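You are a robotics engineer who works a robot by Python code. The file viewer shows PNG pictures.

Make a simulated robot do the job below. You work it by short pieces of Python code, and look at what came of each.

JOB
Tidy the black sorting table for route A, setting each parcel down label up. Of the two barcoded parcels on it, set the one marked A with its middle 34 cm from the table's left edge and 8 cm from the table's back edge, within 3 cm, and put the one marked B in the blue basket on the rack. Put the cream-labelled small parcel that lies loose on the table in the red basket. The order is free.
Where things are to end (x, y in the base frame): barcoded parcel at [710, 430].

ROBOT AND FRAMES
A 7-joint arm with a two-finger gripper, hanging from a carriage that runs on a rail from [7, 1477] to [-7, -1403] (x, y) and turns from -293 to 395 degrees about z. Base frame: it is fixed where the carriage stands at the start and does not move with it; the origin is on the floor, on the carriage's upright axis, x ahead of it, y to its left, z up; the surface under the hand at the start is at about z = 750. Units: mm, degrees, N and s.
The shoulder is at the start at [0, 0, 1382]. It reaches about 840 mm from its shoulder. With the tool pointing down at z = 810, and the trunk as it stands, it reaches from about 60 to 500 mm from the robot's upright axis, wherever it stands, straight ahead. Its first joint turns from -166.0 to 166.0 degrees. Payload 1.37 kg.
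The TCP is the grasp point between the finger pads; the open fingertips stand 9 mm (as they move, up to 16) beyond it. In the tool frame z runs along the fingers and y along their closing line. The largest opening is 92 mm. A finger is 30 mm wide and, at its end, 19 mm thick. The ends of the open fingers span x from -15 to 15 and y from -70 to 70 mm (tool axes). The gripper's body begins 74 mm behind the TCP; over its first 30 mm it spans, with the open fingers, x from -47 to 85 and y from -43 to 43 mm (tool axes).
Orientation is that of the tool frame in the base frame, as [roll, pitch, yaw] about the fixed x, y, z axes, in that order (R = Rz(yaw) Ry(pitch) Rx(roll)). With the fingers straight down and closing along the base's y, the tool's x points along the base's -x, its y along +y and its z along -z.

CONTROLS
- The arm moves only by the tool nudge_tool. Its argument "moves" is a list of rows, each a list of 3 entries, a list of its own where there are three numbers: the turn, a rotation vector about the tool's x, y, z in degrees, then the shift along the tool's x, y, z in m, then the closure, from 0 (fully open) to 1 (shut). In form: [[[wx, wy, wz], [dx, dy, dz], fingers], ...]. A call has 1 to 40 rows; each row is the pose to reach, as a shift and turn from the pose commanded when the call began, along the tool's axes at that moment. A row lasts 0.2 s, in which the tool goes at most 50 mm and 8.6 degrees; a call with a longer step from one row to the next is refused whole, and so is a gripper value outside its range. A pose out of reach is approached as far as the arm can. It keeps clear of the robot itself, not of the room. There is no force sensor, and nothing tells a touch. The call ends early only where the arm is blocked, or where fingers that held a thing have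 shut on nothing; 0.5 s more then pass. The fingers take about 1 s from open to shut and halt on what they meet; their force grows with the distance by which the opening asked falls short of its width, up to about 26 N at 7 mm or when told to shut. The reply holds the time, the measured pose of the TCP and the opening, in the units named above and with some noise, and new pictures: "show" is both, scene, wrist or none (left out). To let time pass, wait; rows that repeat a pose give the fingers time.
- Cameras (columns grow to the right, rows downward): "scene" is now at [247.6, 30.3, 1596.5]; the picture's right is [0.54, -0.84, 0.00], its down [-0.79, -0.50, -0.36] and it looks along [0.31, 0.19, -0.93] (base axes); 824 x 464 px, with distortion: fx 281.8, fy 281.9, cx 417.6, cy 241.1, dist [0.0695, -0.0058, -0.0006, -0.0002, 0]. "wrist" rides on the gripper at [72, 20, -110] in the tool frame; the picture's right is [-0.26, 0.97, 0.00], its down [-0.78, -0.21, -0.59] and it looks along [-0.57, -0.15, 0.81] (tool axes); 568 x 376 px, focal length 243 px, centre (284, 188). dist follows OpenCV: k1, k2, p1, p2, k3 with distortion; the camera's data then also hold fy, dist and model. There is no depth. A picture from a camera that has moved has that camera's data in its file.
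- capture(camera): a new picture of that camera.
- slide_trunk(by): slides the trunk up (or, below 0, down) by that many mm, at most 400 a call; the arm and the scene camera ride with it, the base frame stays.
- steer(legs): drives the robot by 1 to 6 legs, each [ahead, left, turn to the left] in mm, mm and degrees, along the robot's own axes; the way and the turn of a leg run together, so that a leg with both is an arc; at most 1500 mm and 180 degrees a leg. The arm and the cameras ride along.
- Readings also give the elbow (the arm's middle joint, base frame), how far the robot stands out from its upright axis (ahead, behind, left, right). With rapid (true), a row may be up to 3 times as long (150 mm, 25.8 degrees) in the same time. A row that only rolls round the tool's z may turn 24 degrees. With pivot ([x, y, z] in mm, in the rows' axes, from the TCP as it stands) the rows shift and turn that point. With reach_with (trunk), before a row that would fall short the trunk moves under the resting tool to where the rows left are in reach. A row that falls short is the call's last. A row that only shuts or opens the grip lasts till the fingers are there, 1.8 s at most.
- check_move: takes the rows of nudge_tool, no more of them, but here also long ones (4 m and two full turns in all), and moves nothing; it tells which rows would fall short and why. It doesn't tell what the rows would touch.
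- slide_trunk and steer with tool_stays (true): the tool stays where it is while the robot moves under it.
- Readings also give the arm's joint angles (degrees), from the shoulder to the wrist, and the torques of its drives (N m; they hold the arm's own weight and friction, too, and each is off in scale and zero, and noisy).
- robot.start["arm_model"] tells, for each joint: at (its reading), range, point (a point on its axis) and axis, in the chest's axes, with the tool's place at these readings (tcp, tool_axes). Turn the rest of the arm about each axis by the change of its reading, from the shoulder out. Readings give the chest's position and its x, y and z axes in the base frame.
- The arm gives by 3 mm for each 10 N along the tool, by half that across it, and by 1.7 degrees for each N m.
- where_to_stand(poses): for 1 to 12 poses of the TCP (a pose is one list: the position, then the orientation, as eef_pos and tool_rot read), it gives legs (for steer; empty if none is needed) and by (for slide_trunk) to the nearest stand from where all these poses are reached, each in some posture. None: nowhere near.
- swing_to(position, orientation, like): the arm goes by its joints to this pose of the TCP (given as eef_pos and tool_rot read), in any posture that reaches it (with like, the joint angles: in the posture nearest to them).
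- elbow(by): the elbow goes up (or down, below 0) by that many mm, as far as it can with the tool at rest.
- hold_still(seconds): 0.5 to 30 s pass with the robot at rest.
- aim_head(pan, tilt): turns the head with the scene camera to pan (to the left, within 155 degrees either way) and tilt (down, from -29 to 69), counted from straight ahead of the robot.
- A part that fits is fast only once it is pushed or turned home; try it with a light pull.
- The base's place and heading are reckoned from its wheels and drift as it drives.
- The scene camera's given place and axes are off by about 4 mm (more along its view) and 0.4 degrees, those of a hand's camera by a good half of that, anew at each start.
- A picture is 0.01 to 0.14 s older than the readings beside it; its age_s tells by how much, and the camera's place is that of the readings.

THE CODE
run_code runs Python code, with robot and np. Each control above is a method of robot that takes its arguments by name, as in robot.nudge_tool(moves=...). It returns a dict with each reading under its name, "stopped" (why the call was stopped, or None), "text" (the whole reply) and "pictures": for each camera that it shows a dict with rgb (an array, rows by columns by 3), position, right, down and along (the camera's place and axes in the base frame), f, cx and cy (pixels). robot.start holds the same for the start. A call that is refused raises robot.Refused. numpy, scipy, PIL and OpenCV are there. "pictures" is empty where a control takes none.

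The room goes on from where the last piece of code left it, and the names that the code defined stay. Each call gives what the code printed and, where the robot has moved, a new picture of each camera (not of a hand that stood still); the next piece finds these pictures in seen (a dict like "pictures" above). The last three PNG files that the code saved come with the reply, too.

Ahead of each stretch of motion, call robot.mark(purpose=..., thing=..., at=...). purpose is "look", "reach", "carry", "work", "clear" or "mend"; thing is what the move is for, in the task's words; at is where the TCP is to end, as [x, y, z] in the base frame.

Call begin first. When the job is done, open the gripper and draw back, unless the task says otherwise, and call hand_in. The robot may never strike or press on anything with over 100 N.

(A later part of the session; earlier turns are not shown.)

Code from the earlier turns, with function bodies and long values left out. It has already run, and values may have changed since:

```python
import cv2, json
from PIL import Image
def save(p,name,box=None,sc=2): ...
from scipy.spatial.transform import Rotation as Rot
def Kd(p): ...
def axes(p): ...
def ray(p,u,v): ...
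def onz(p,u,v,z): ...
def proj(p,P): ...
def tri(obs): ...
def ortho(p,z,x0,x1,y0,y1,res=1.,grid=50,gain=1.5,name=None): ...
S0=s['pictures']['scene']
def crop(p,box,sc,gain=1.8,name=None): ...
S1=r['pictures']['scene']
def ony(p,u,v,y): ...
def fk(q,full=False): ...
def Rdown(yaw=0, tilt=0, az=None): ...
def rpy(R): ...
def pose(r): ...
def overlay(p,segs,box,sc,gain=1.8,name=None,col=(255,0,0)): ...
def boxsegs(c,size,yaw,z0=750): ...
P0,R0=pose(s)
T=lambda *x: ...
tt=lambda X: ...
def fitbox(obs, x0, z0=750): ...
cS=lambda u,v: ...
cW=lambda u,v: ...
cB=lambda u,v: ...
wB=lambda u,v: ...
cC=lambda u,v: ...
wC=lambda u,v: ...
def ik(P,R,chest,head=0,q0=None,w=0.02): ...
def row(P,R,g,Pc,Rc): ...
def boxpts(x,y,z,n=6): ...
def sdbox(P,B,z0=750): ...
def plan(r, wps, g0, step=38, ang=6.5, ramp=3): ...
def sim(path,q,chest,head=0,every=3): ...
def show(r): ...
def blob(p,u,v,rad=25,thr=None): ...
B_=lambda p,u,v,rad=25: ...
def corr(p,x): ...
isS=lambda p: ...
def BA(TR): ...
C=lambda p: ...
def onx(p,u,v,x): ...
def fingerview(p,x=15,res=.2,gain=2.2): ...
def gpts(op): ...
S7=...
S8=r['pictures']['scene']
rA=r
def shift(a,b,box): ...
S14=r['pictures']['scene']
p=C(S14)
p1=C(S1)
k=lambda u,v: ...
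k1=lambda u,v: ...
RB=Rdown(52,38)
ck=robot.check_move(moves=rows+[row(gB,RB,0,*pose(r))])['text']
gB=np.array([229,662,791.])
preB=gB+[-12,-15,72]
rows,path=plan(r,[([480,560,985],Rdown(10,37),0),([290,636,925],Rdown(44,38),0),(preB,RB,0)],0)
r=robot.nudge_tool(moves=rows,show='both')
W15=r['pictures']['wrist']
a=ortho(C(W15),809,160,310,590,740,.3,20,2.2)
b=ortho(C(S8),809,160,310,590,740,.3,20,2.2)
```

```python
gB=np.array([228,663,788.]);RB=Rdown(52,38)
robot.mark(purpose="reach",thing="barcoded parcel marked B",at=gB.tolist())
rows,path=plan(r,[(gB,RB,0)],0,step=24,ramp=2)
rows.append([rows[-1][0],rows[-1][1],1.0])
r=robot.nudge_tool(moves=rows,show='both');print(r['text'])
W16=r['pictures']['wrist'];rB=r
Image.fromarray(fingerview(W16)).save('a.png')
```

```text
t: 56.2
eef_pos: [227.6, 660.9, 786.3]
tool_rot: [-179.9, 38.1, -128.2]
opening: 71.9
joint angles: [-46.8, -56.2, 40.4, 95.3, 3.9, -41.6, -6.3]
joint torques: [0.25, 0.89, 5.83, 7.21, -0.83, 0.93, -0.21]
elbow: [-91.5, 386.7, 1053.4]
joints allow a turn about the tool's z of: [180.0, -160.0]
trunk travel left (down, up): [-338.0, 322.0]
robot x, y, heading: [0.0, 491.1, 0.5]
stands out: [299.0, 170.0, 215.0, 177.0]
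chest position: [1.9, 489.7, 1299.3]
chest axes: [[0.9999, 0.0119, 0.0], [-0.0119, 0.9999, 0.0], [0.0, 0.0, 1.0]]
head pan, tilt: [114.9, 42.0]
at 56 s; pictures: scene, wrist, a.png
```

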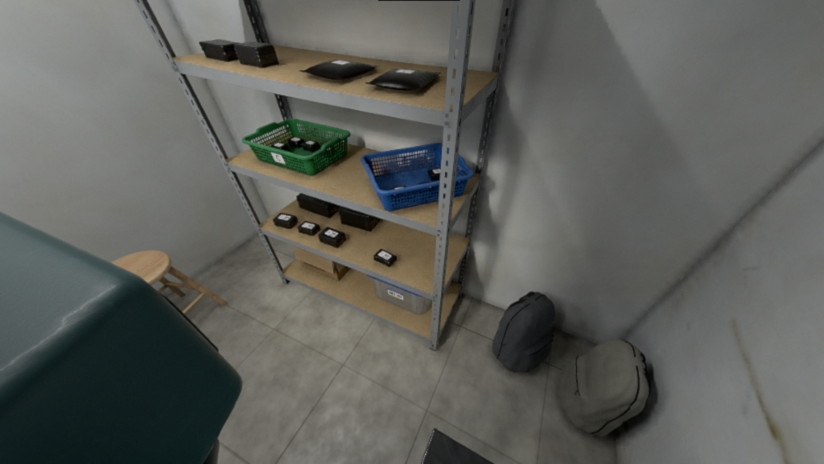

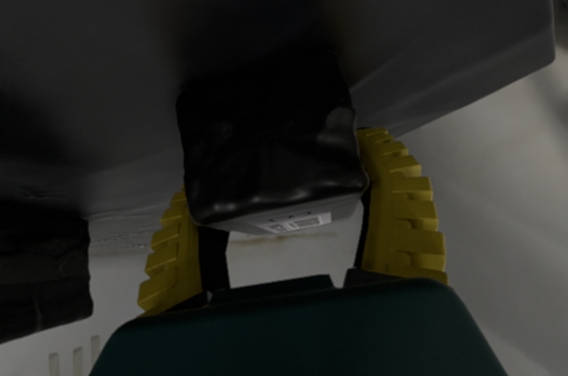

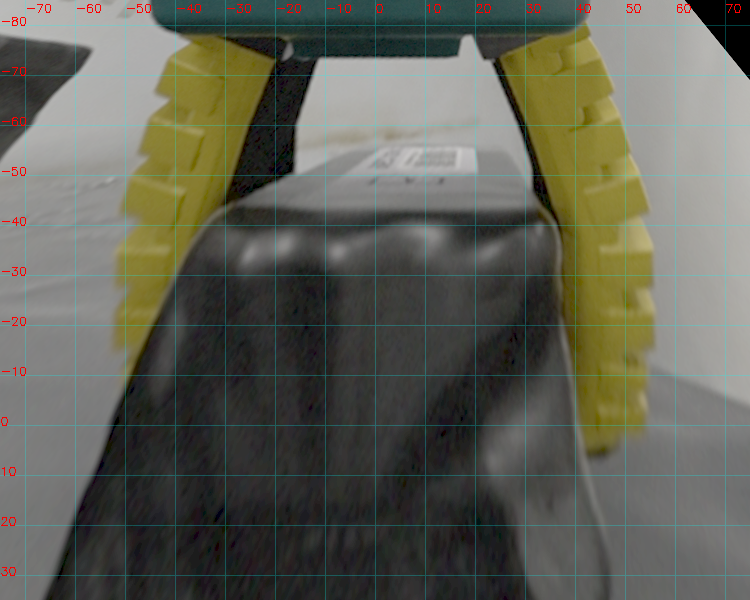

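```python
RBp=Rdown(120,38);dy=np.array([2.3,470,0]);pB=np.array([-372,1538,939.])
front=np.array([-262,1240,1055.])
wps=[([232,668,860],Rdown(54,38),1),([190,790,960],Rdown(66,38),1),([-20,870,1030],Rdown(92,38),1),(front-dy,RBp,1)]
wps2=[(np.array([-335,1425,1050])-dy,RBp,1),(np.array([-362,1500,1010])-dy,RBp,1),(pB-dy+[0,0,55],RBp,1),(pB-dy,RBp,1)]
rows,path=plan(r,wps,1,step=36)
rows2,path2=plan((front-dy,RBp),wps2,1)
Pn,Rn=pose(r)
print(len(rows),robot.check_move(moves=rows+[row(*x,Pn,Rn) for x in path2])['text'])
q=sim(path+path2,r['joint angles'],r['chest position'],.6)
```

```text
23 every row is in reach
0 [229.1 661.1 798.2] [-46.1 -57.2  41.7  97.2   4.6 -43.8  -7.5] 0.0 j3 [ -87.9  394.3 1214.8] elb [ -93.3  388.6 1055.2]
3 [228.9 684.7 888.1] [-48.4 -62.1  50.7 108.8   5.  -59.6  -8. ] 0.0 j3 [ -88.4  385.7 1226.3] elb [ -86.1  388.4 1066.6]
6 [201.4 770.3 946.5] [-65.  -55.3  58.4 106.4  -1.4 -71.5   2.2] 0.0 j3 [ -51.1  373.  1210.6] elb [ -33.3  412.4 1056.8]
9 [129.5 831.5 993.1] [-81.  -50.8  64.3 104.9  -4.1 -80.6   5.9] 0.0 j3 [ -15.8  370.2 1200.8] elb [  -5.5  439.9 1057.4]
12 [  31.   864.4 1020.4] [-99.1 -47.3  67.6 102.7  -8.3 -85.8  11.4] 0.0 j3 [  21.3  376.7 1193.6] elb [   6.5  462.4 1059.6]
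15 [ -74.4  864.9 1038.4] [-116.5  -44.4   69.8  100.6  -11.4  -89.4   15.1] 0.0 j3 [  51.7  392.6 1188. ] elb [   6.8  480.1 1062.1]
18 [-174.9  829.4 1050.7] [-134.7  -43.    71.    99.5  -15.2  -92.2   19.8] 0.0 j3 [  77.4  414.9 1185.3] elb [   3.3  488.2 1064.2]
21 [-254.9  777.4 1054.9] [-151.   -40.8   71.3   97.2  -19.4  -94.    25.4] 0.0 j3 [  91.6  441.3 1181.4] elb [  -4.6  493.2 1064.8]
24 [-277.7  802.6 1054.9] [-148.4  -33.2   71.3   89.1  -17.4  -92.8   22.7] 0.0 j3 [  75.1  445.8 1168.8] elb [ -31.2  509.5 1067.9]
27 [-316.7  900.8 1052.7] [-138.8   -9.4   65.7   66.8  -11.8  -86.8   16.2] 0.0 j3 [  21.3  473.1 1145.5] elb [ -92.   570.2 1088.3]
30 [-352.7  995.7 1031.8] [-133.    15.4   51.5   45.7   -8.6  -75.5   12.9] 0.0 j3 [ -26.6  519.7 1149. ] elb [-135.   633.5 1120. ]
33 [-374.3 1068.   974.2] [-129.4   39.6   28.4   26.7   -7.3  -57.3   11.9] 0.0 j3 [ -62.   565.8 1179.2] elb [-163.5  686.6 1153.4]
35 [-374.3 1068.   939. ] [-129.4   41.4   23.2   24.3   -7.9  -51.6   12.8] 0.0 j3 [ -64.4  568.7 1182.4] elb [-164.6  688.  1147.2]
at 56 s; pictures: scene, wrist
```

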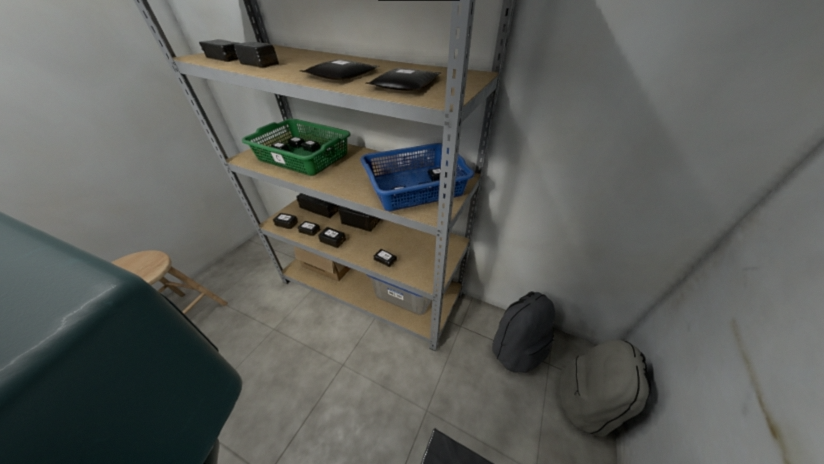

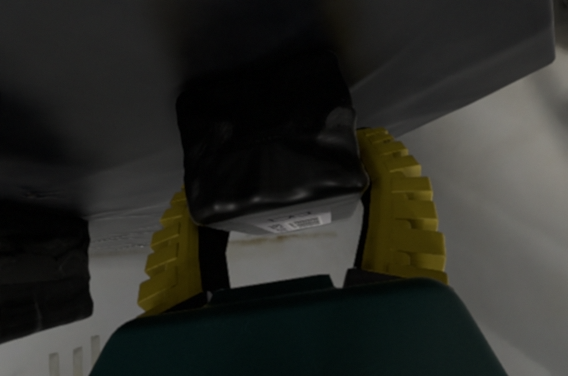

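```python
robot.mark(purpose="carry",thing="barcoded parcel marked B",at=pB.tolist())
rows,path=plan(r,[([229,664,835],Rdown(52.5,38),1)],1,step=18,ramp=2)
r=robot.nudge_tool(moves=rows,show='wrist');show(r);W17=r['pictures']['wrist']
sh=shift(W16,W17,(215,170,350,232));print(sh)
if abs(sh[0])<1.5 and abs(sh[1])<1.5 and r['opening']>69 and not r['stopped']:
    rows,path=plan(r,[([180,775,945],Rdown(66,38),1),([-20,845,1025],Rdown(92,38),1),(front-dy,RBp,1)],1,step=34)
    ck=robot.check_move(moves=rows)['text'];print(len(rows),ck)
    if ck.startswith('every'):
        r=robot.nudge_tool(moves=rows,show='both');print(r['text']);W18=r['pictures']['wrist'];print(shift(W16,W18,(215,170,350,232)))
        crop(W18,(0,0,568,376),2,1.6,'a.png')
```

```text
{'stopped': None, 't': 57.4, 'eef_pos': [228.0, 664.5, 834.9], 'tool_rot': [179.8, 38.0, -127.4], 'opening': 71.9, 'joint angles': [-46.2, -60.5, 44.9, 103.1, 4.8, -49.8, -7.6], 'elbow': [-96.6, 385.0, 1061.3], 'chest position': [1.9, 489.7, 1299.3], 'robot x, y, heading': [0.0, 491.1, 0.5]}
(0.0, 0.0, 1.0)
22 every row is in reach
t: 62.1
eef_pos: [-261.4, 769.5, 1057.1]
tool_rot: [179.7, 37.9, -60.1]
opening: 71.9
joint angles: [-152.7, -39.2, 69.6, 98.4, -19.7, -95.3, 25.6]
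joint torques: [0.31, 6.91, 9.96, 7.02, -1.11, 1.23, -0.21]
elbow: [-5.1, 493.5, 1060.0]
joints allow a turn about the tool's z of: [150.0, -200.0]
trunk travel left (down, up): [-338.0, 322.0]
robot x, y, heading: [0.0, 491.1, 0.5]
stands out: [299.0, 315.0, 325.0, 120.0]
chest position: [2.0, 489.7, 1299.3]
chest axes: [[0.9999, 0.0118, 0.0001], [-0.0118, 0.9999, -0.0001], [-0.0001, 0.0001, 1.0]]
head pan, tilt: [114.9, 42.0]
(-0.25, -0.25, 0.86)
at 62 s; pictures: scene, wrist, a.png
```

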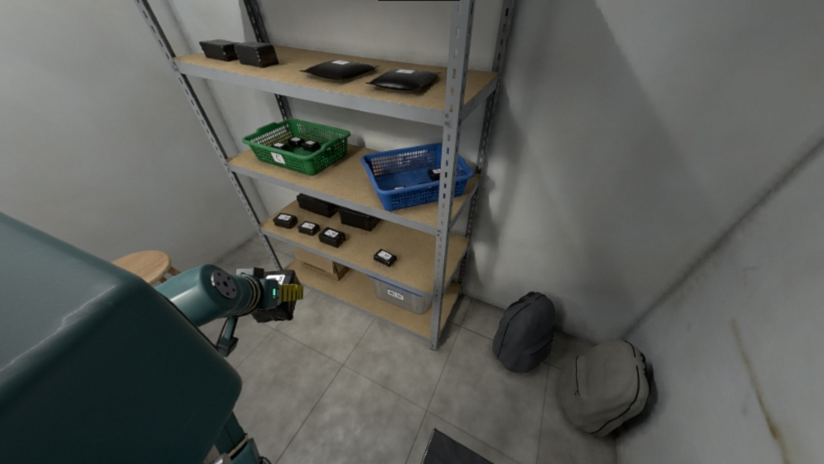

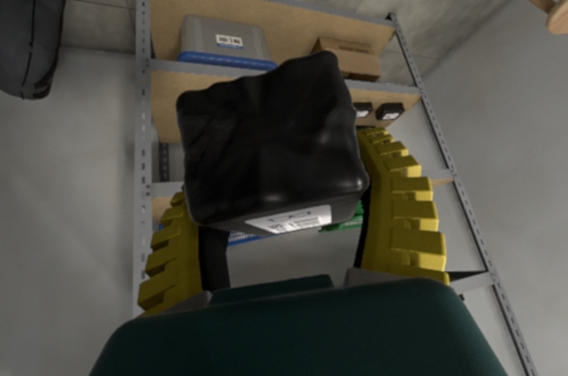

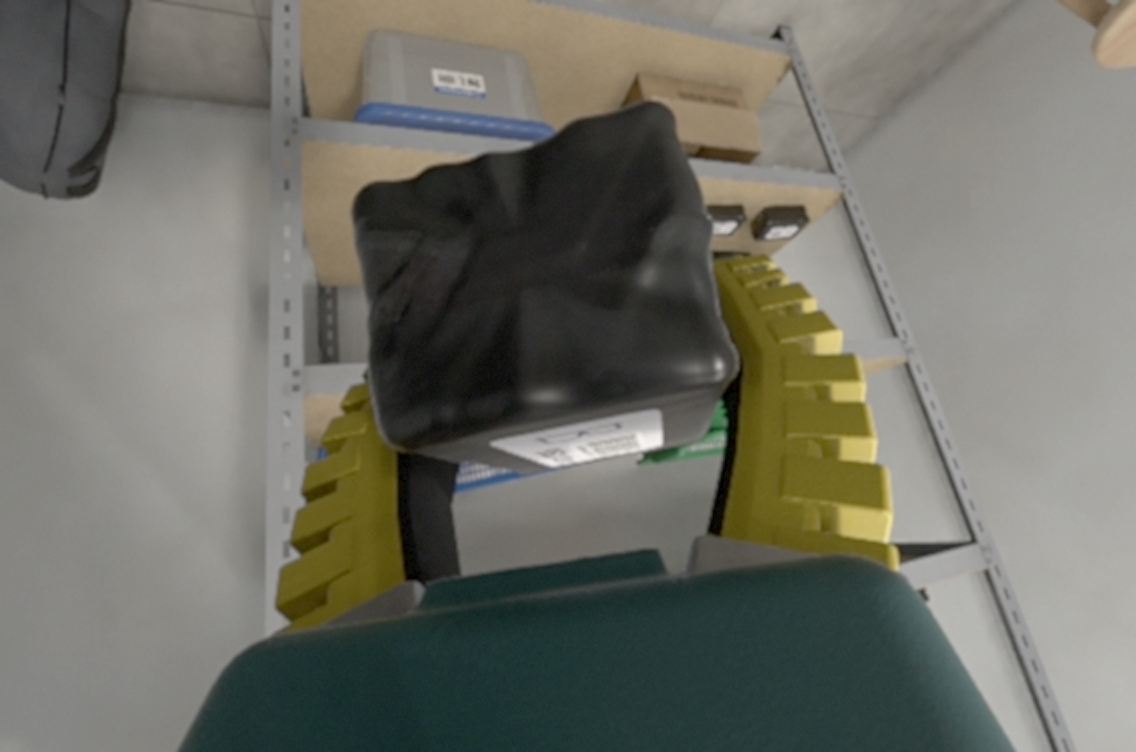

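```python
X,e=tri([(C(S14),*k(535,1085)),(C(W18),152,196.5)]);print('shelf3',X,e)
print('sh4L bottom',tri([(C(S14),180,72.5),(C(W18),491,284)]))
if abs(X[1]-1312)<20:
    r=robot.steer(legs=[[5,465,0]]);print(r['text']);S19=r['pictures']['scene']
    W19=robot.capture(camera='wrist')['pictures']['wrist'];print(shift(W16,W19,(215,170,350,232)))
    crop(S19,(150,60,550,380),4,1.5,'a.png');crop(W19,(0,0,568,376),2,1.6,'b.png')
```

```text
shelf3 [-110.5 1317.7  889.4] [array([0.3, 0.5]), array([0.8, 0.6])]
sh4L bottom (array([-1096.9,  1262.8,  1276.3]), [array([-1.7, -0.3]), array([-1.8, -0.3])])
t: 65.0
eef_pos: [-259.9, 1228.8, 1056.5]
tool_rot: [179.8, 38.1, -60.1]
opening: 71.9
joint angles: [-152.6, -39.2, 69.6, 98.4, -19.7, -95.2, 25.6]
joint torques: [0.11, 6.87, 10.19, 6.21, -1.3, 1.02, -0.13]
elbow: [-3.2, 953.0, 1063.2]
trunk travel left (down, up): [-338.0, 322.0]
robot x, y, heading: [0.8, 947.4, 0.8]
stands out: [299.0, 315.0, 325.0, 120.0]
chest position: [3.7, 946.8, 1298.7]
chest axes: [[0.9999, 0.0119, 0.0], [-0.0119, 0.9999, -0.0001], [0.0, 0.0001, 1.0]]
head pan, tilt: [114.9, 42.0]
(0.0, 0.0, 0.87)
at 65 s; pictures: scene, wrist, a.png, b.png
```

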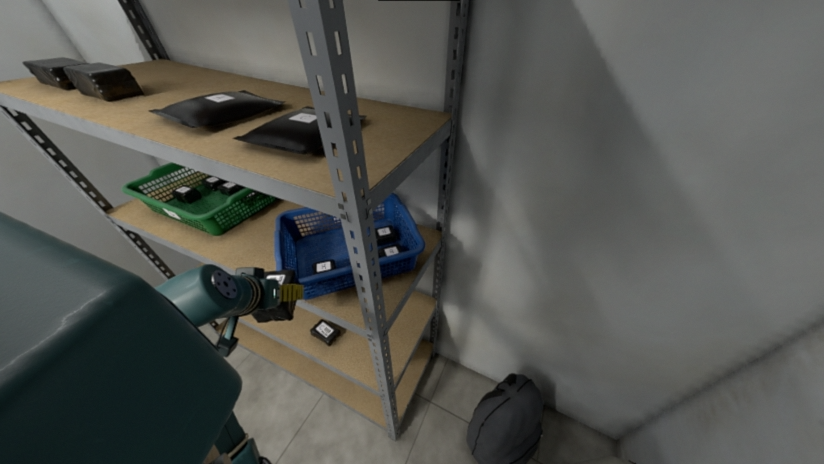

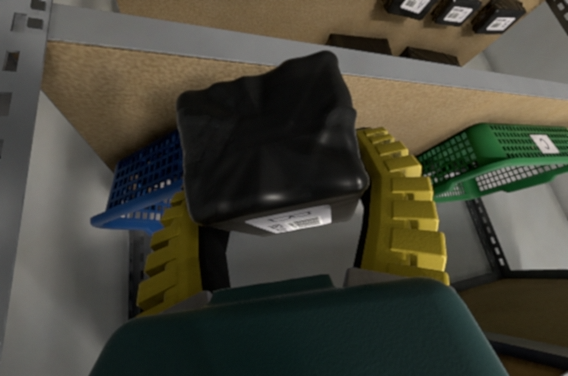

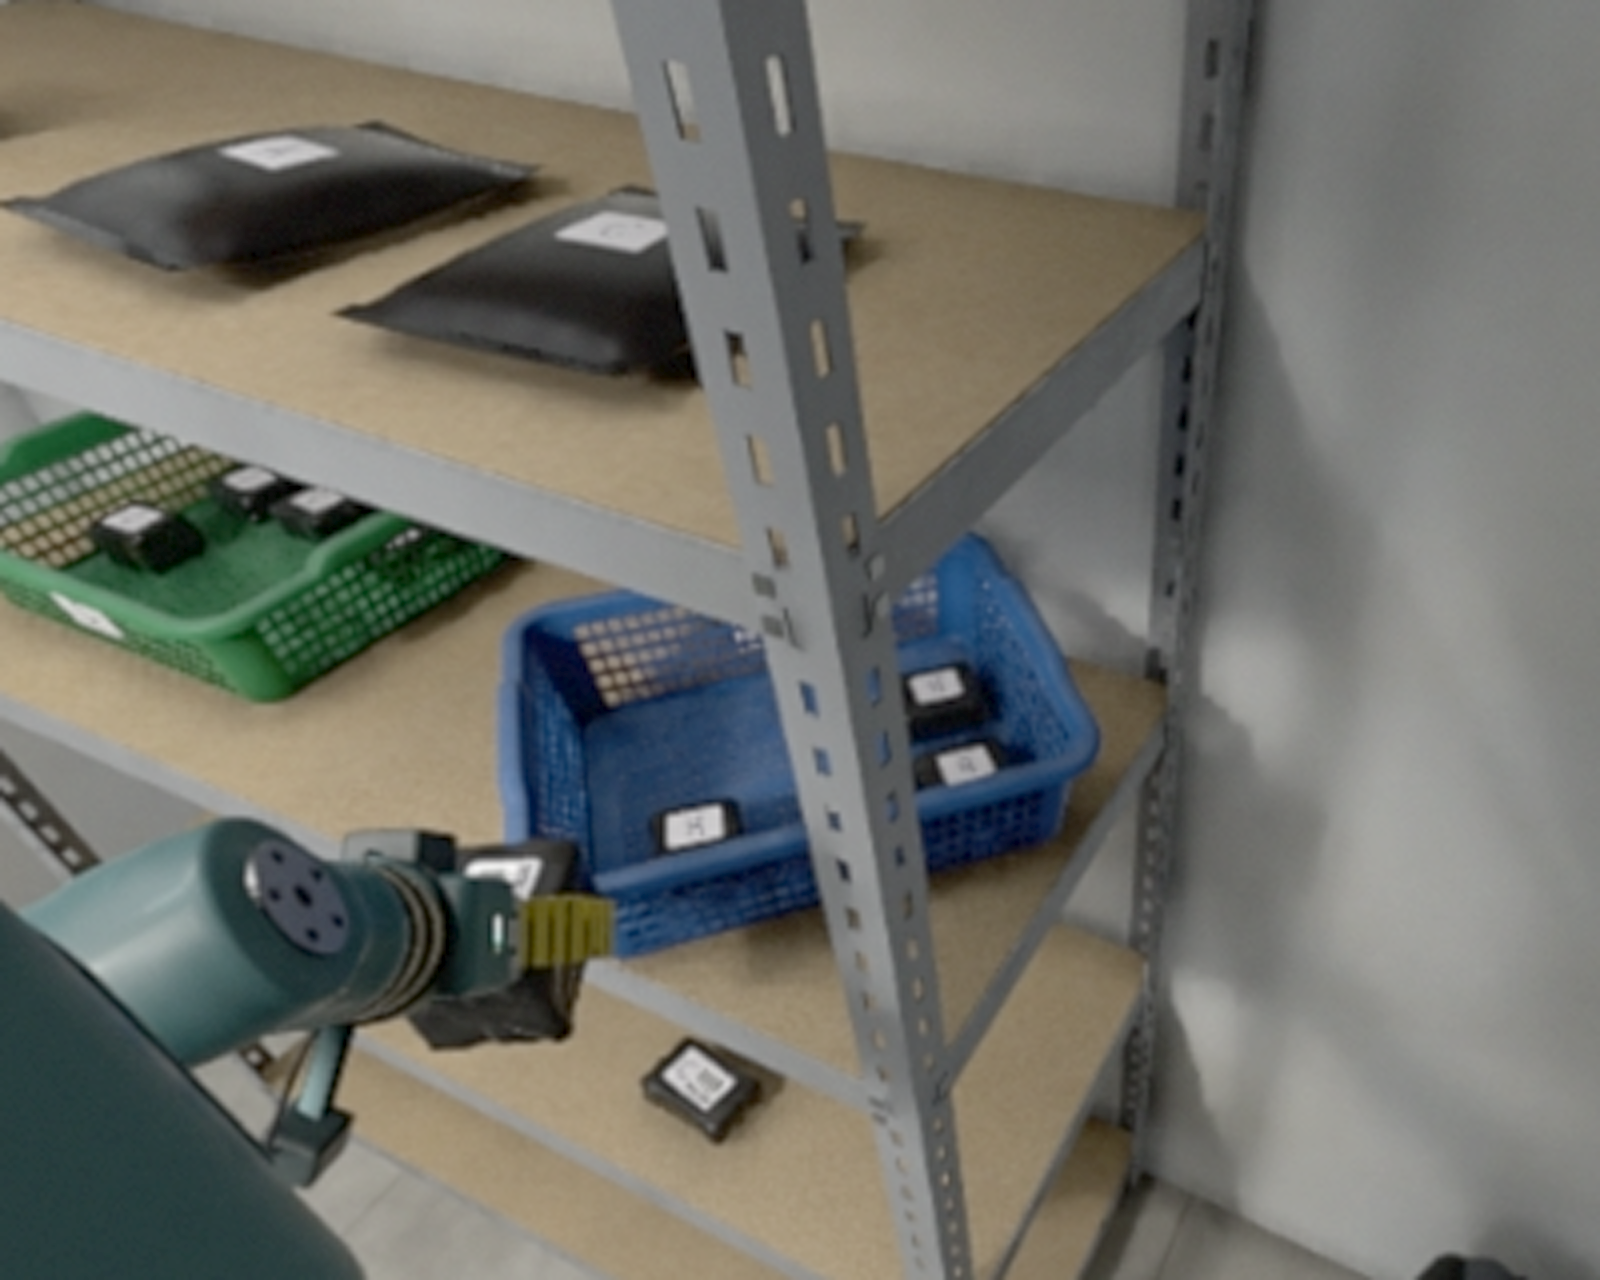

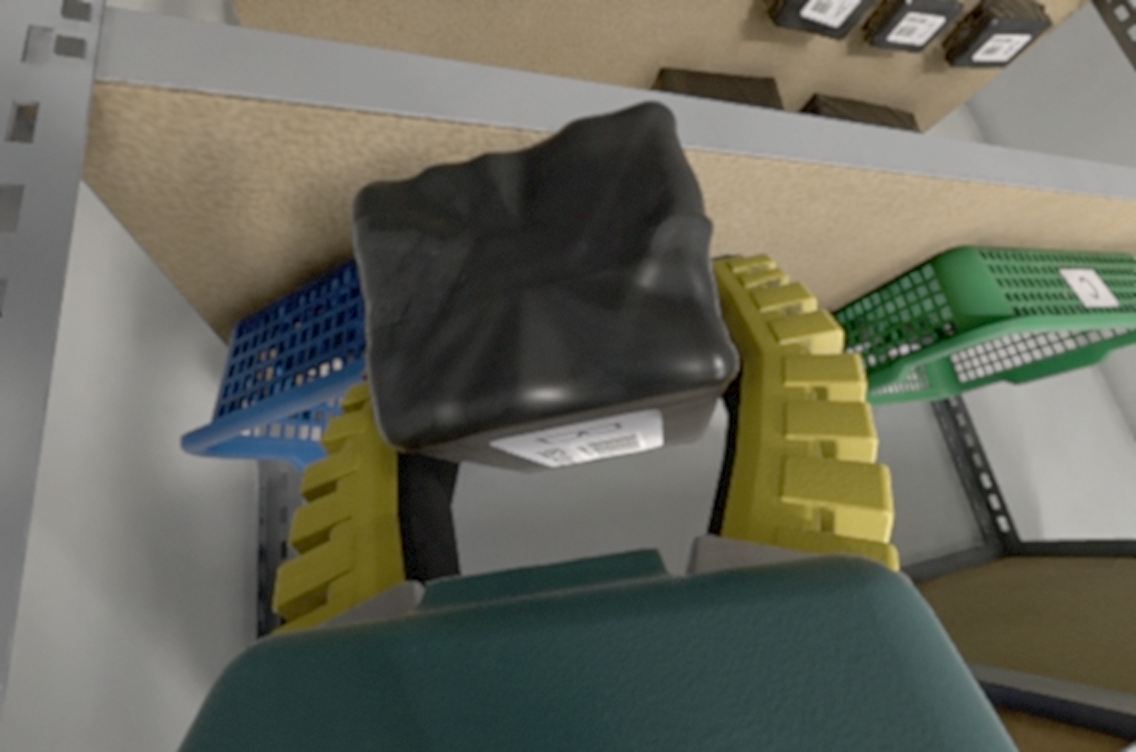

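```python
p9=C(S19);w9=C(W19);p4=C(S14);m=lambda u,v:(150+u/4-.375,60+v/4-.375);h=lambda u,v:(u/2-.25,v/2-.25)
print('shelf3',tri([(p9,*m(868,1085)),(w9,*h(93,79))]),tri([(C(W18),152,196.5),(w9,*h(93,79))]))
print('rimR',tri([(p9,*m(1100,742)),(w9,*h(182,442))]))
print('greenC',tri([(p9,*m(88,616)),(w9,*h(1088,288))]),'green bottom',tri([(p9,*m(275,702)),(w9,*h(955,247))]))
print('beam',tri([(p9,*m(760,625)),(p4,*k(565,580))]),[ony(p9,*m(u,v),1312) for u,v in[(760,625),(400,515),(100,412)]])
print('parc far',tri([(p9,*m(935,686)),(C(S1),*k1(513,532))]),'parc near',tri([(p9,*m(694,812)),(p4,*k(345,886))]))
print('rimL',tri([(p9,*m(510,622)),(p4,*k(160,735))]))
a=ortho(p9,993,-600,-40,1270,1800,.7,50,1.8);b=ortho(p9,896,-600,-40,1270,1800,.7,50,1.8)
Image.fromarray(np.hstack([a,b])).save('a.png');ortho(p9,932,-600,-40,1270,1800,.7,50,1.8,'b.png');
```

```text
shelf3 (array([-106.3, 1308.3,  896. ]), [array([-0. ,  0.4]), array([1. , 1.3])]) (array([-107.4, 1309.8,  891.6]), [array([-1.2,  0.6]), array([ 4.3, -0.9])])
rimR (array([ -59.5, 1560. ,  993.7]), [array([0.8, 1.8]), array([3.3, 2.4])])
greenC (array([-904.9, 1375.8,  954.1]), [array([-1. ,  0.2]), array([-1.6,  0.3])]) green bottom (array([-768. , 1401. ,  892.6]), [array([-1.4,  0.1]), array([-2.2,  0.3])])
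beam (array([-112. , 1312.1, 1255.7]), [array([0.5, 0.5]), array([-0.3, -0.4])]) [array([-112.7, 1312. , 1256.7]), array([-320.6, 1312. , 1252. ]), array([-524.5, 1312. , 1255.1])]
parc far (array([-243.3, 1624. ,  937.4]), [array([-0.3, -0.3]), array([0.2, 0.1])]) parc near (array([-319.3, 1415.3,  948.9]), [array([-0.3, -0.3]), array([0.2, 0.2])])
rimL (array([-528.3, 1477.1, 1006. ]), [array([0.3, 0.4]), array([-0.2, -0.3])])
at 65 s; pictures: a.png, b.png
```

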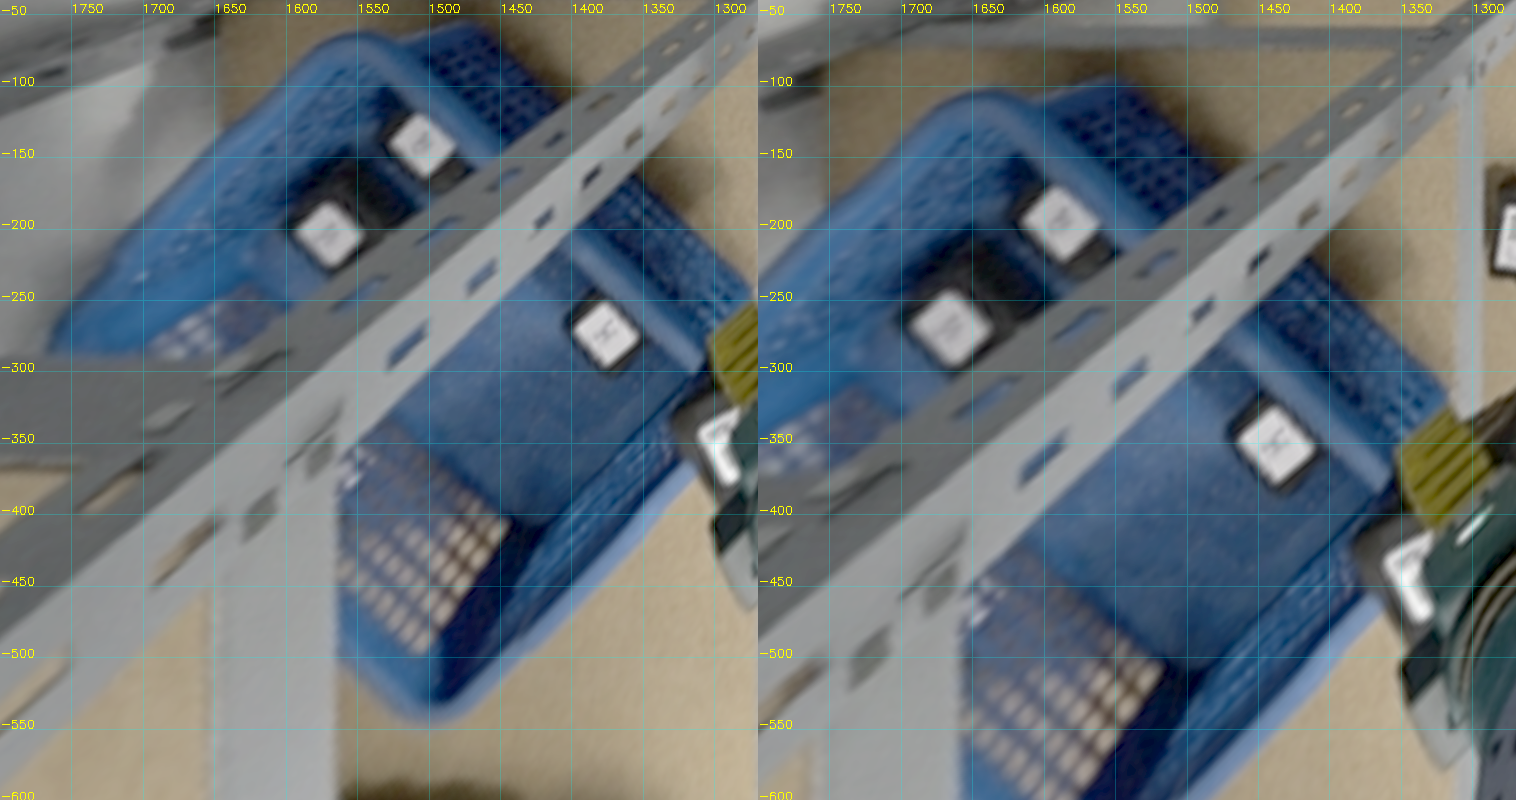

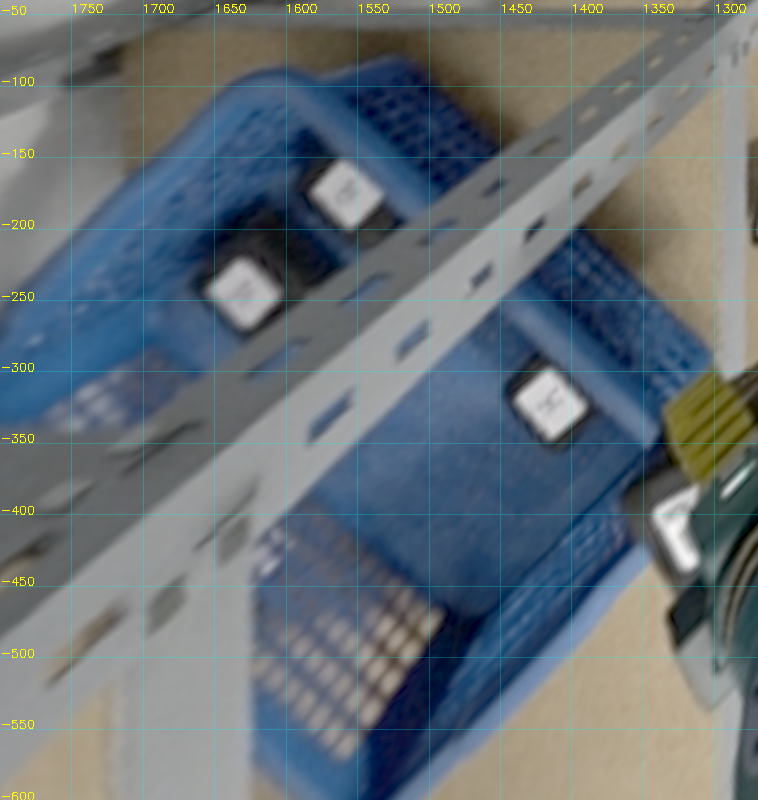

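```python
def intool(p,P,R):
    q=dict(C(p));q['position']=R.inv().apply(np.array(q['position'])-P)
    for kk in('right','down','along'): q[kk]=R.inv().apply(q[kk])
    return q
Pn,Rn=pose(r)
t19=intool(S19,Pn,Rn);t8=intool(S8,*pose(rA));t0=intool(S0,P0,R0)
print('plate',tri([(t19,*m(300,895)),(t8,594.5,356)]),tri([(t19,*m(300,895)),(t8,594.5,356),(t0,144.5,225.5)]))
def armpts(q,chest,head):
    Rc=Rot.from_euler('z',head,degrees=True);Pt,Rt,J=fk(q,True);J=Rc.apply(J)+chest
    # j6 axis by differencing
    q2=np.array(q,float);q2[5]+=1;a6=Rc.apply(Rot.from_matrix(fk(q2)[1]@Rt.T).as_rotvec());a6/=np.linalg.norm(a6)
    s_=np.sign((J[4]-J[5])@a6);F=J[5]+s_*a6*60.4
    return np.vstack([np.linspace(J[5]-s_*a6*10,F+s_*a6*10,4),np.linspace(F,J[4],6)])
A_=armpts(r['joint angles'],np.array(r['chest position']),.7)
sg=[]
for c in A_[[0,3]]:
    d=c-np.array(p9['position']);d/=np.linalg.norm(d);e1=np.cross(d,[0,0,1]);e1/=np.linalg.norm(e1);e2=np.cross(d,e1)
    cc=[c+52*(np.cos(a)*e1+np.sin(a)*e2) for a in np.linspace(0,6.283,25)];sg+=list(zip(cc[:-1],cc[1:]))
overlay(p9,sg,(130,220,330,380),5,1.5,'a.png')
rimC=np.array([[-318,1292],[-68,1562],[-292,1770],[-540,1498]],float)
rim=np.vstack([np.c_[np.linspace(rimC[i],rimC[(i+1)%4],50),np.full(50,z)] for i in range(4) for z in(990,)]+[np.c_[np.linspace(rimC[3],rimC[0],50)[13:37],np.full(24,1003)]])
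ctr=rimC.mean(0);rim=np.vstack([rim]+[np.c_[ctr+(rim[:200,:2]-ctr)*sc,np.full(200,z)] for sc,z in[(.96,965),(.94,940),(.92,915)]])
parcel=(pose(rB)[1].inv()*Rot.from_euler('z',52,degrees=True)).apply(boxpts((-47,47),(-36,36),(-38,22)))
def clear(path,q,held=True,op=72):
    Gp=np.vstack([gpts(op),parcel]) if held else gpts(op)
    for i,(P,R,g) in enumerate(path):
        q,e=ik(P,R,np.array(r['chest position']),.7,q);A_=armpts(q,np.array(r['chest position']),.7);W=R.apply(Gp)+P
        f=lambda B,z0:min(sdbox(W,B,z0).min(),sdbox(A_,B,z0).min()-52)
        print(i,P,'beam %.0f post %.0f rim %.0f parc %.0f'%(f([-630,1530,1130,440,42,0],1253),f([-90,1330,44,44,1800,0],0),np.linalg.norm(W[:,None]-rim,axis=2).min()-8,min(f([-320,1413,58,48,48,47],897),f([-235,1500,65,55,48,47],897))),round(e,1))
    return q
pB=np.array([-370,1530,936.])
rows,path=plan(r,[([-296,1325,1068],Rdown(118,50),1),([-330,1415,1050],Rdown(118,52),1),([-355,1485,1012],Rdown(120,44),1),(pB+[0,0,50],RBp,1)],1,step=26)
print(len(rows),robot.check_move(moves=rows+[row(pB,RBp,1,Pn,Rn)])['text'])
q=clear(path+[(pB+[0,0,25],RBp,1),(pB,RBp,1)],r['joint angles']);print(q)
```

```text
plate (array([ -18.9,   12. , -152.5]), [array([-1.3,  1.4]), array([ 0.7, -1.4])]) (array([ -24.5,   20.2, -171.3]), [array([-14.9,  -2.1]), array([3.4, 3.2]), array([16.7, 10.4])])
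16 every row is in reach
0 [-262.6 1236.2 1058.5] beam 121 post 109 rim 34 parc 128 0.0
1 [-268.2 1251.  1061.7] beam 112 post 108 rim 31 parc 119 0.0
2 [-276.6 1273.5 1065.2] beam 100 post 109 rim 34 parc 107 0.0
3 [-285.1 1296.1 1067.2] beam 88 post 111 rim 33 parc 99 0.0
4 [-293.7 1318.8 1068. ] beam 76 post 110 rim 28 parc 96 0.0
5 [-302.2 1341.5 1067.1] beam 66 post 100 rim 22 parc 90 0.0
6 [-310.8 1363.9 1063.7] beam 53 post 91 rim 18 parc 81 0.0
7 [-319.2 1386.  1058.4] beam 38 post 85 rim 19 parc 71 0.0
8 [-327.4 1408.  1052.1] beam 28 post 83 rim 28 parc 59 0.0
9 [-335.3 1429.5 1044.4] beam 21 post 84 rim 34 parc 52 0.0
10 [-342.7 1449.9 1033.4] beam 16 post 89 rim 33 parc 42 0.0
11 [-349.7 1469.6 1021.2] beam 16 post 98 rim 33 parc 32 0.0
12 [-356.6 1489.7 1009.4] beam 20 post 101 rim 41 parc 25 0.0
13 [-363.4 1509.9  997.8] beam 25 post 96 rim 44 parc 32 0.0
14 [-367.8 1523.3  990. ] beam 29 post 90 rim 39 parc 37 0.0
15 [-370. 1530.  986.] beam 30 post 89 rim 32 parc 40 0.0
16 [-370. 1530.  961.] beam 55 post 88 rim 29 parc 38 0.0
17 [-370. 1530.  936.] beam 80 post 88 rim 29 parc 13 0.0
[-128.8   43.1   21.1   23.8   -7.5  -50.7   12.3]
at 65 s; pictures: scene, wrist, a.png
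```

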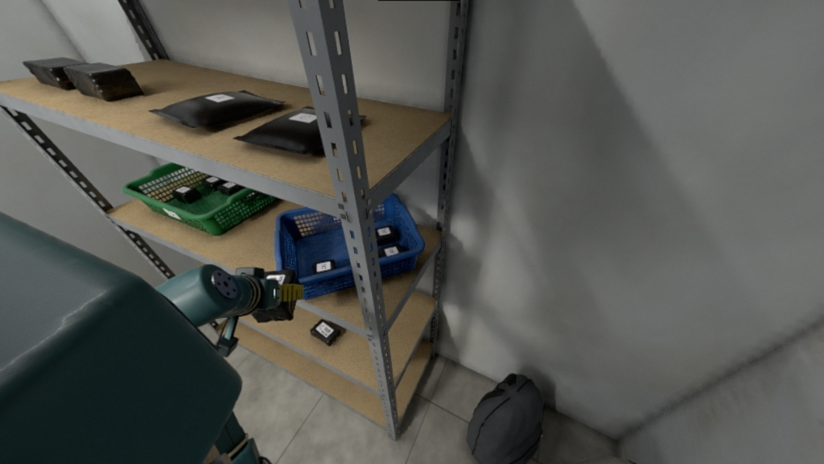

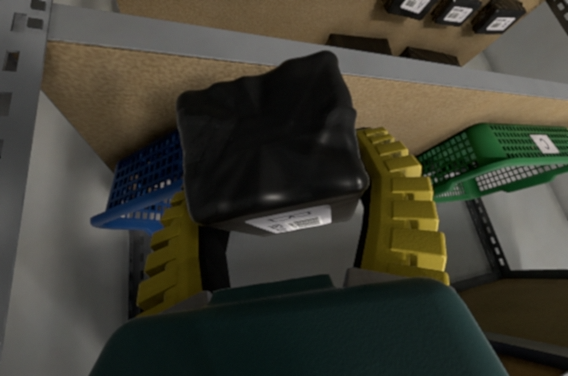

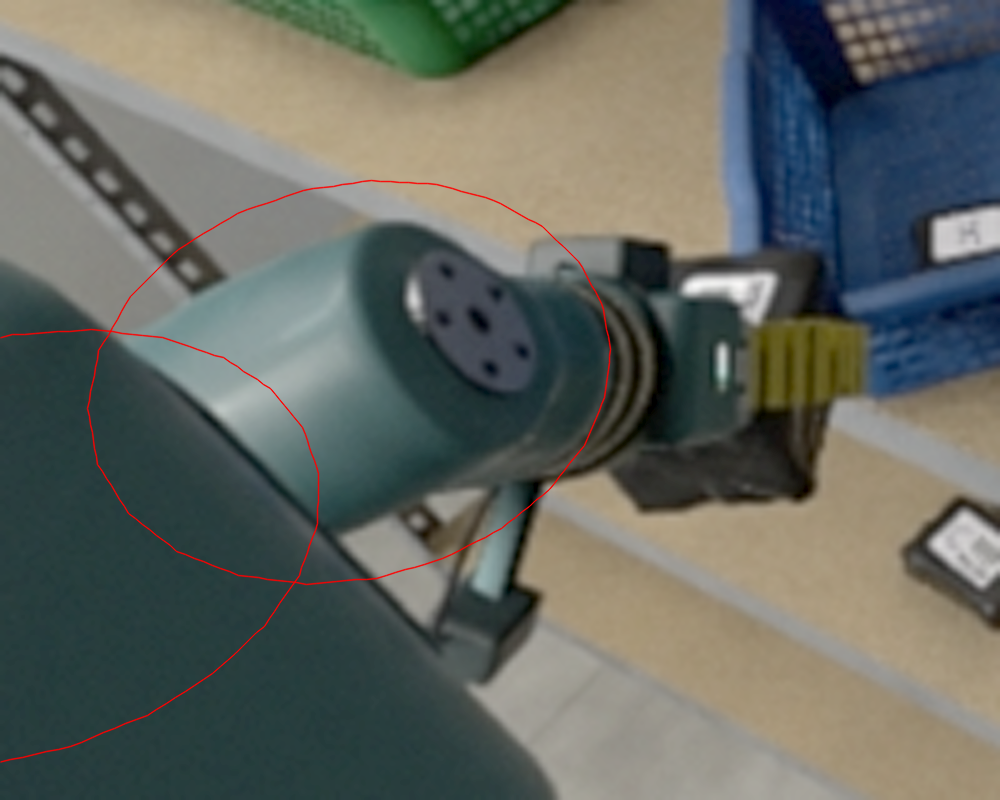

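```python
robot.mark(purpose="carry",thing="barcoded parcel marked B",at=pB.tolist())
rows,path=plan(r,[([-296,1325,1069],Rdown(118,50),1),([-330,1415,1051],Rdown(118,52),1),([-355,1485,1012],Rdown(120,44),1),(pB+[0,0,35],RBp,1)],1,step=24)
ck=robot.check_move(moves=rows)['text'];print(ck)
if ck.startswith('every'):
    r=robot.nudge_tool(moves=rows,show='both');print(r['text'])
    S20=r['pictures']['scene'];W20=r['pictures']['wrist'];print(shift(W16,W20,(215,170,350,232)))
    crop(S20,(200,160,450,340),6,1.6,'a.png');crop(W20,(0,0,568,376),2,1.8,'b.png')
```

```text
every row is in reach
t: 69.0
eef_pos: [-370.4, 1528.0, 970.2]
tool_rot: [-179.9, 37.8, -60.1]
opening: 71.9
joint angles: [-129.1, 40.3, 27.9, 25.7, -7.3, -56.7, 11.9]
joint torques: [-0.06, 20.98, 13.34, 8.31, -1.26, 1.04, -0.11]
elbow: [-159.4, 1148.2, 1157.1]
joints allow a turn about the tool's z of: [160.0, -180.0]
trunk travel left (down, up): [-338.0, 322.0]
robot x, y, heading: [0.8, 947.9, 0.8]
stands out: [299.0, 422.0, 626.0, 94.0]
chest position: [3.7, 947.2, 1298.7]
chest axes: [[0.9999, 0.0119, 0.0], [-0.0119, 0.9999, -0.0001], [0.0, 0.0001, 1.0]]
head pan, tilt: [114.9, 42.0]
(0.25, 0.75, 0.67)
at 69 s; pictures: scene, wrist, a.png, b.png
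```

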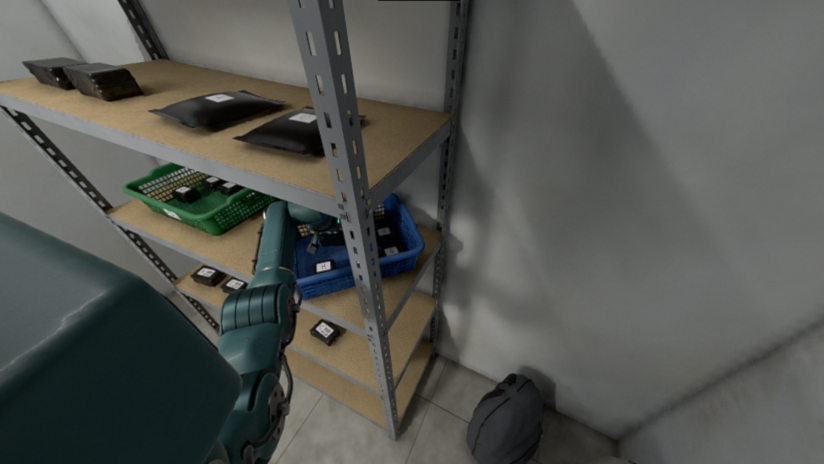

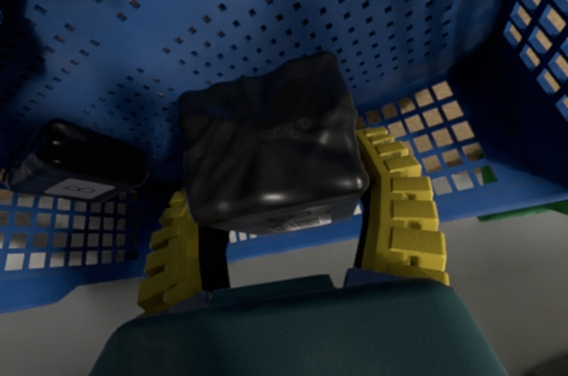

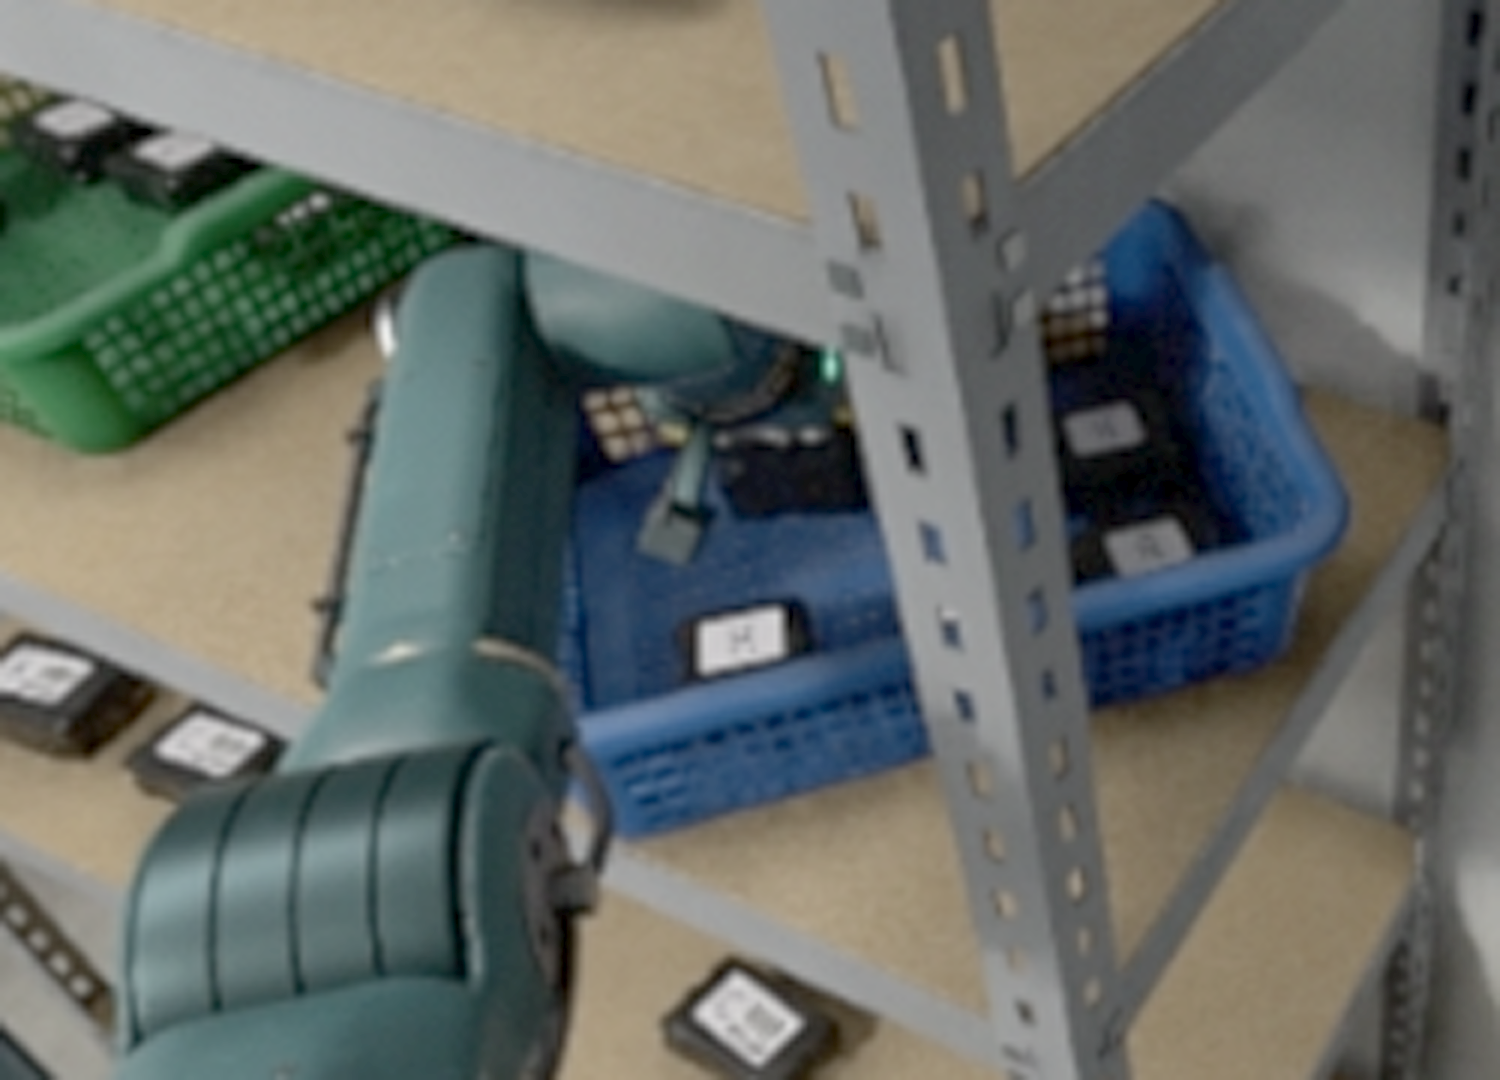

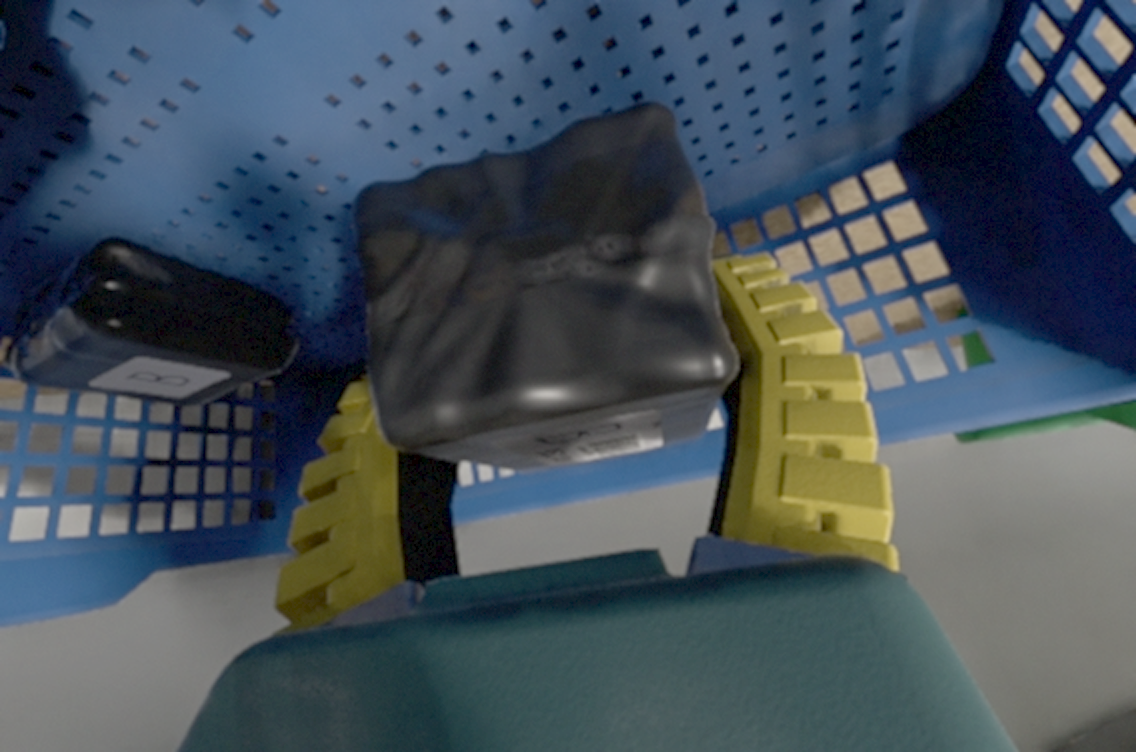

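```python
print('hole corner',tri([(p9,*m(604,708)),(C(W20),*h(893,160))]),'label',tri([(p9,*m(935,686)),(C(W20),*h(160,378))]))
print([onz(C(W20),*h(u,v),899) for u,v in[(893,152),(720,215)]])
rows,path=plan(r,[(np.array([-370,1529,939.]),RBp,1)],1,step=10,ramp=2)
r=robot.nudge_tool(moves=rows,show='both');print(r['text'])
W21=r['pictures']['wrist'];S21=r['pictures']['scene'];print(shift(W20,W21,(215,170,350,232)))
def floorz(a,b,boxes,zs):
    a=C(a);b=C(b);hp=lambda p:(lambda g:cv2.GaussianBlur(g,(0,0),1)-cv2.GaussianBlur(g,(0,0),5))(np.array(p['rgb']).astype(np.float32)[...,2])
    A=hp(a);B=hp(b);uv=np.array([(u,v) for bx in boxes for u in range(bx[0],bx[2]) for v in range(bx[1],bx[3])])
    d=np.c_[(uv[:,0]-a['cx'])/a['f'],(uv[:,1]-a['cy'])/a['f'],np.ones(len(uv))]@axes(a);o=np.array(a['position']);out=[]
    for z in zs:
        X=o+d*((z-o[2])/d[:,2])[:,None];w=proj(b,X)
        from scipy.ndimage import map_coordinates
        out.append((z,round(float(np.corrcoef(A[uv[:,1],uv[:,0]],map_coordinates(B,[w[:,1],w[:,0]],order=1))[0,1]),2)))
    return out
print(floorz(W20,W21,[(360,0,460,70)],range(886,910,1)));print(floorz(W20,W21,[(50,10,150,100)],range(886,910,1)))
```

```text
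hole corner (array([-489.7, 1499.7,  915.9]), [array([ 0.1, -0.1]), array([ 0.5, -0.6])]) label (array([-242.1, 1623.7,  936.9]), [array([-0., -0.]), array([ 0., -0.])])
[array([-512.8, 1512. ,  899. ]), array([-463.2, 1555.4,  899. ])]
t: 70.5
eef_pos: [-367.6, 1530.5, 939.6]
tool_rot: [-179.8, 38.2, -59.7]
opening: 71.9
joint angles: [-128.8, 41.6, 23.3, 23.9, -7.3, -51.2, 11.8]
joint torques: [0.45, 21.92, 13.06, 7.71, -1.06, 1.11, -0.25]
elbow: [-161.2, 1148.3, 1148.2]
joints allow a turn about the tool's z of: [160.0, -180.0]
trunk travel left (down, up): [-338.0, 322.0]
robot x, y, heading: [0.8, 947.9, 0.8]
stands out: [299.0, 420.0, 628.0, 94.0]
chest position: [3.7, 947.3, 1298.7]
chest axes: [[0.9999, 0.0119, 0.0], [-0.0119, 0.9999, -0.0001], [0.0, 0.0001, 1.0]]
head pan, tilt: [114.9, 42.0]
(0.0, 0.0, 0.87)
[(886, -0.25), (887, -0.25), (888, -0.24), (889, -0.2), (890, -0.13), (891, -0.04), (892, 0.09), (893, 0.23), (894, 0.39), (895, 0.56), (896, 0.71), (897, 0.83), (898, 0.89), (899, 0.89), (900, 0.82), (901, 0.7), (902, 0.52), (903, 0.34), (904, 0.15), (905, -0.0), (906, -0.12), (907, -0.19), (908, -0.22), (909, -0.21)]
[(886, -0.25), (887, -0.26), (888, -0.26), (889, -0.25), (890, -0.22), (891, -0.18), (892, -0.12), (893, -0.03), (894, 0.08), (895, 0.22), (896, 0.36), (897, 0.51), (898, 0.65), (899, 0.76), (900, 0.82), (901, 0.83), (902, 0.78), (903, 0.68), (904, 0.54), (905, 0.37), (906, 0.2), (907, 0.04), (908, -0.09), (909, -0.18)]
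at 70 s; pictures: scene, wrist
```

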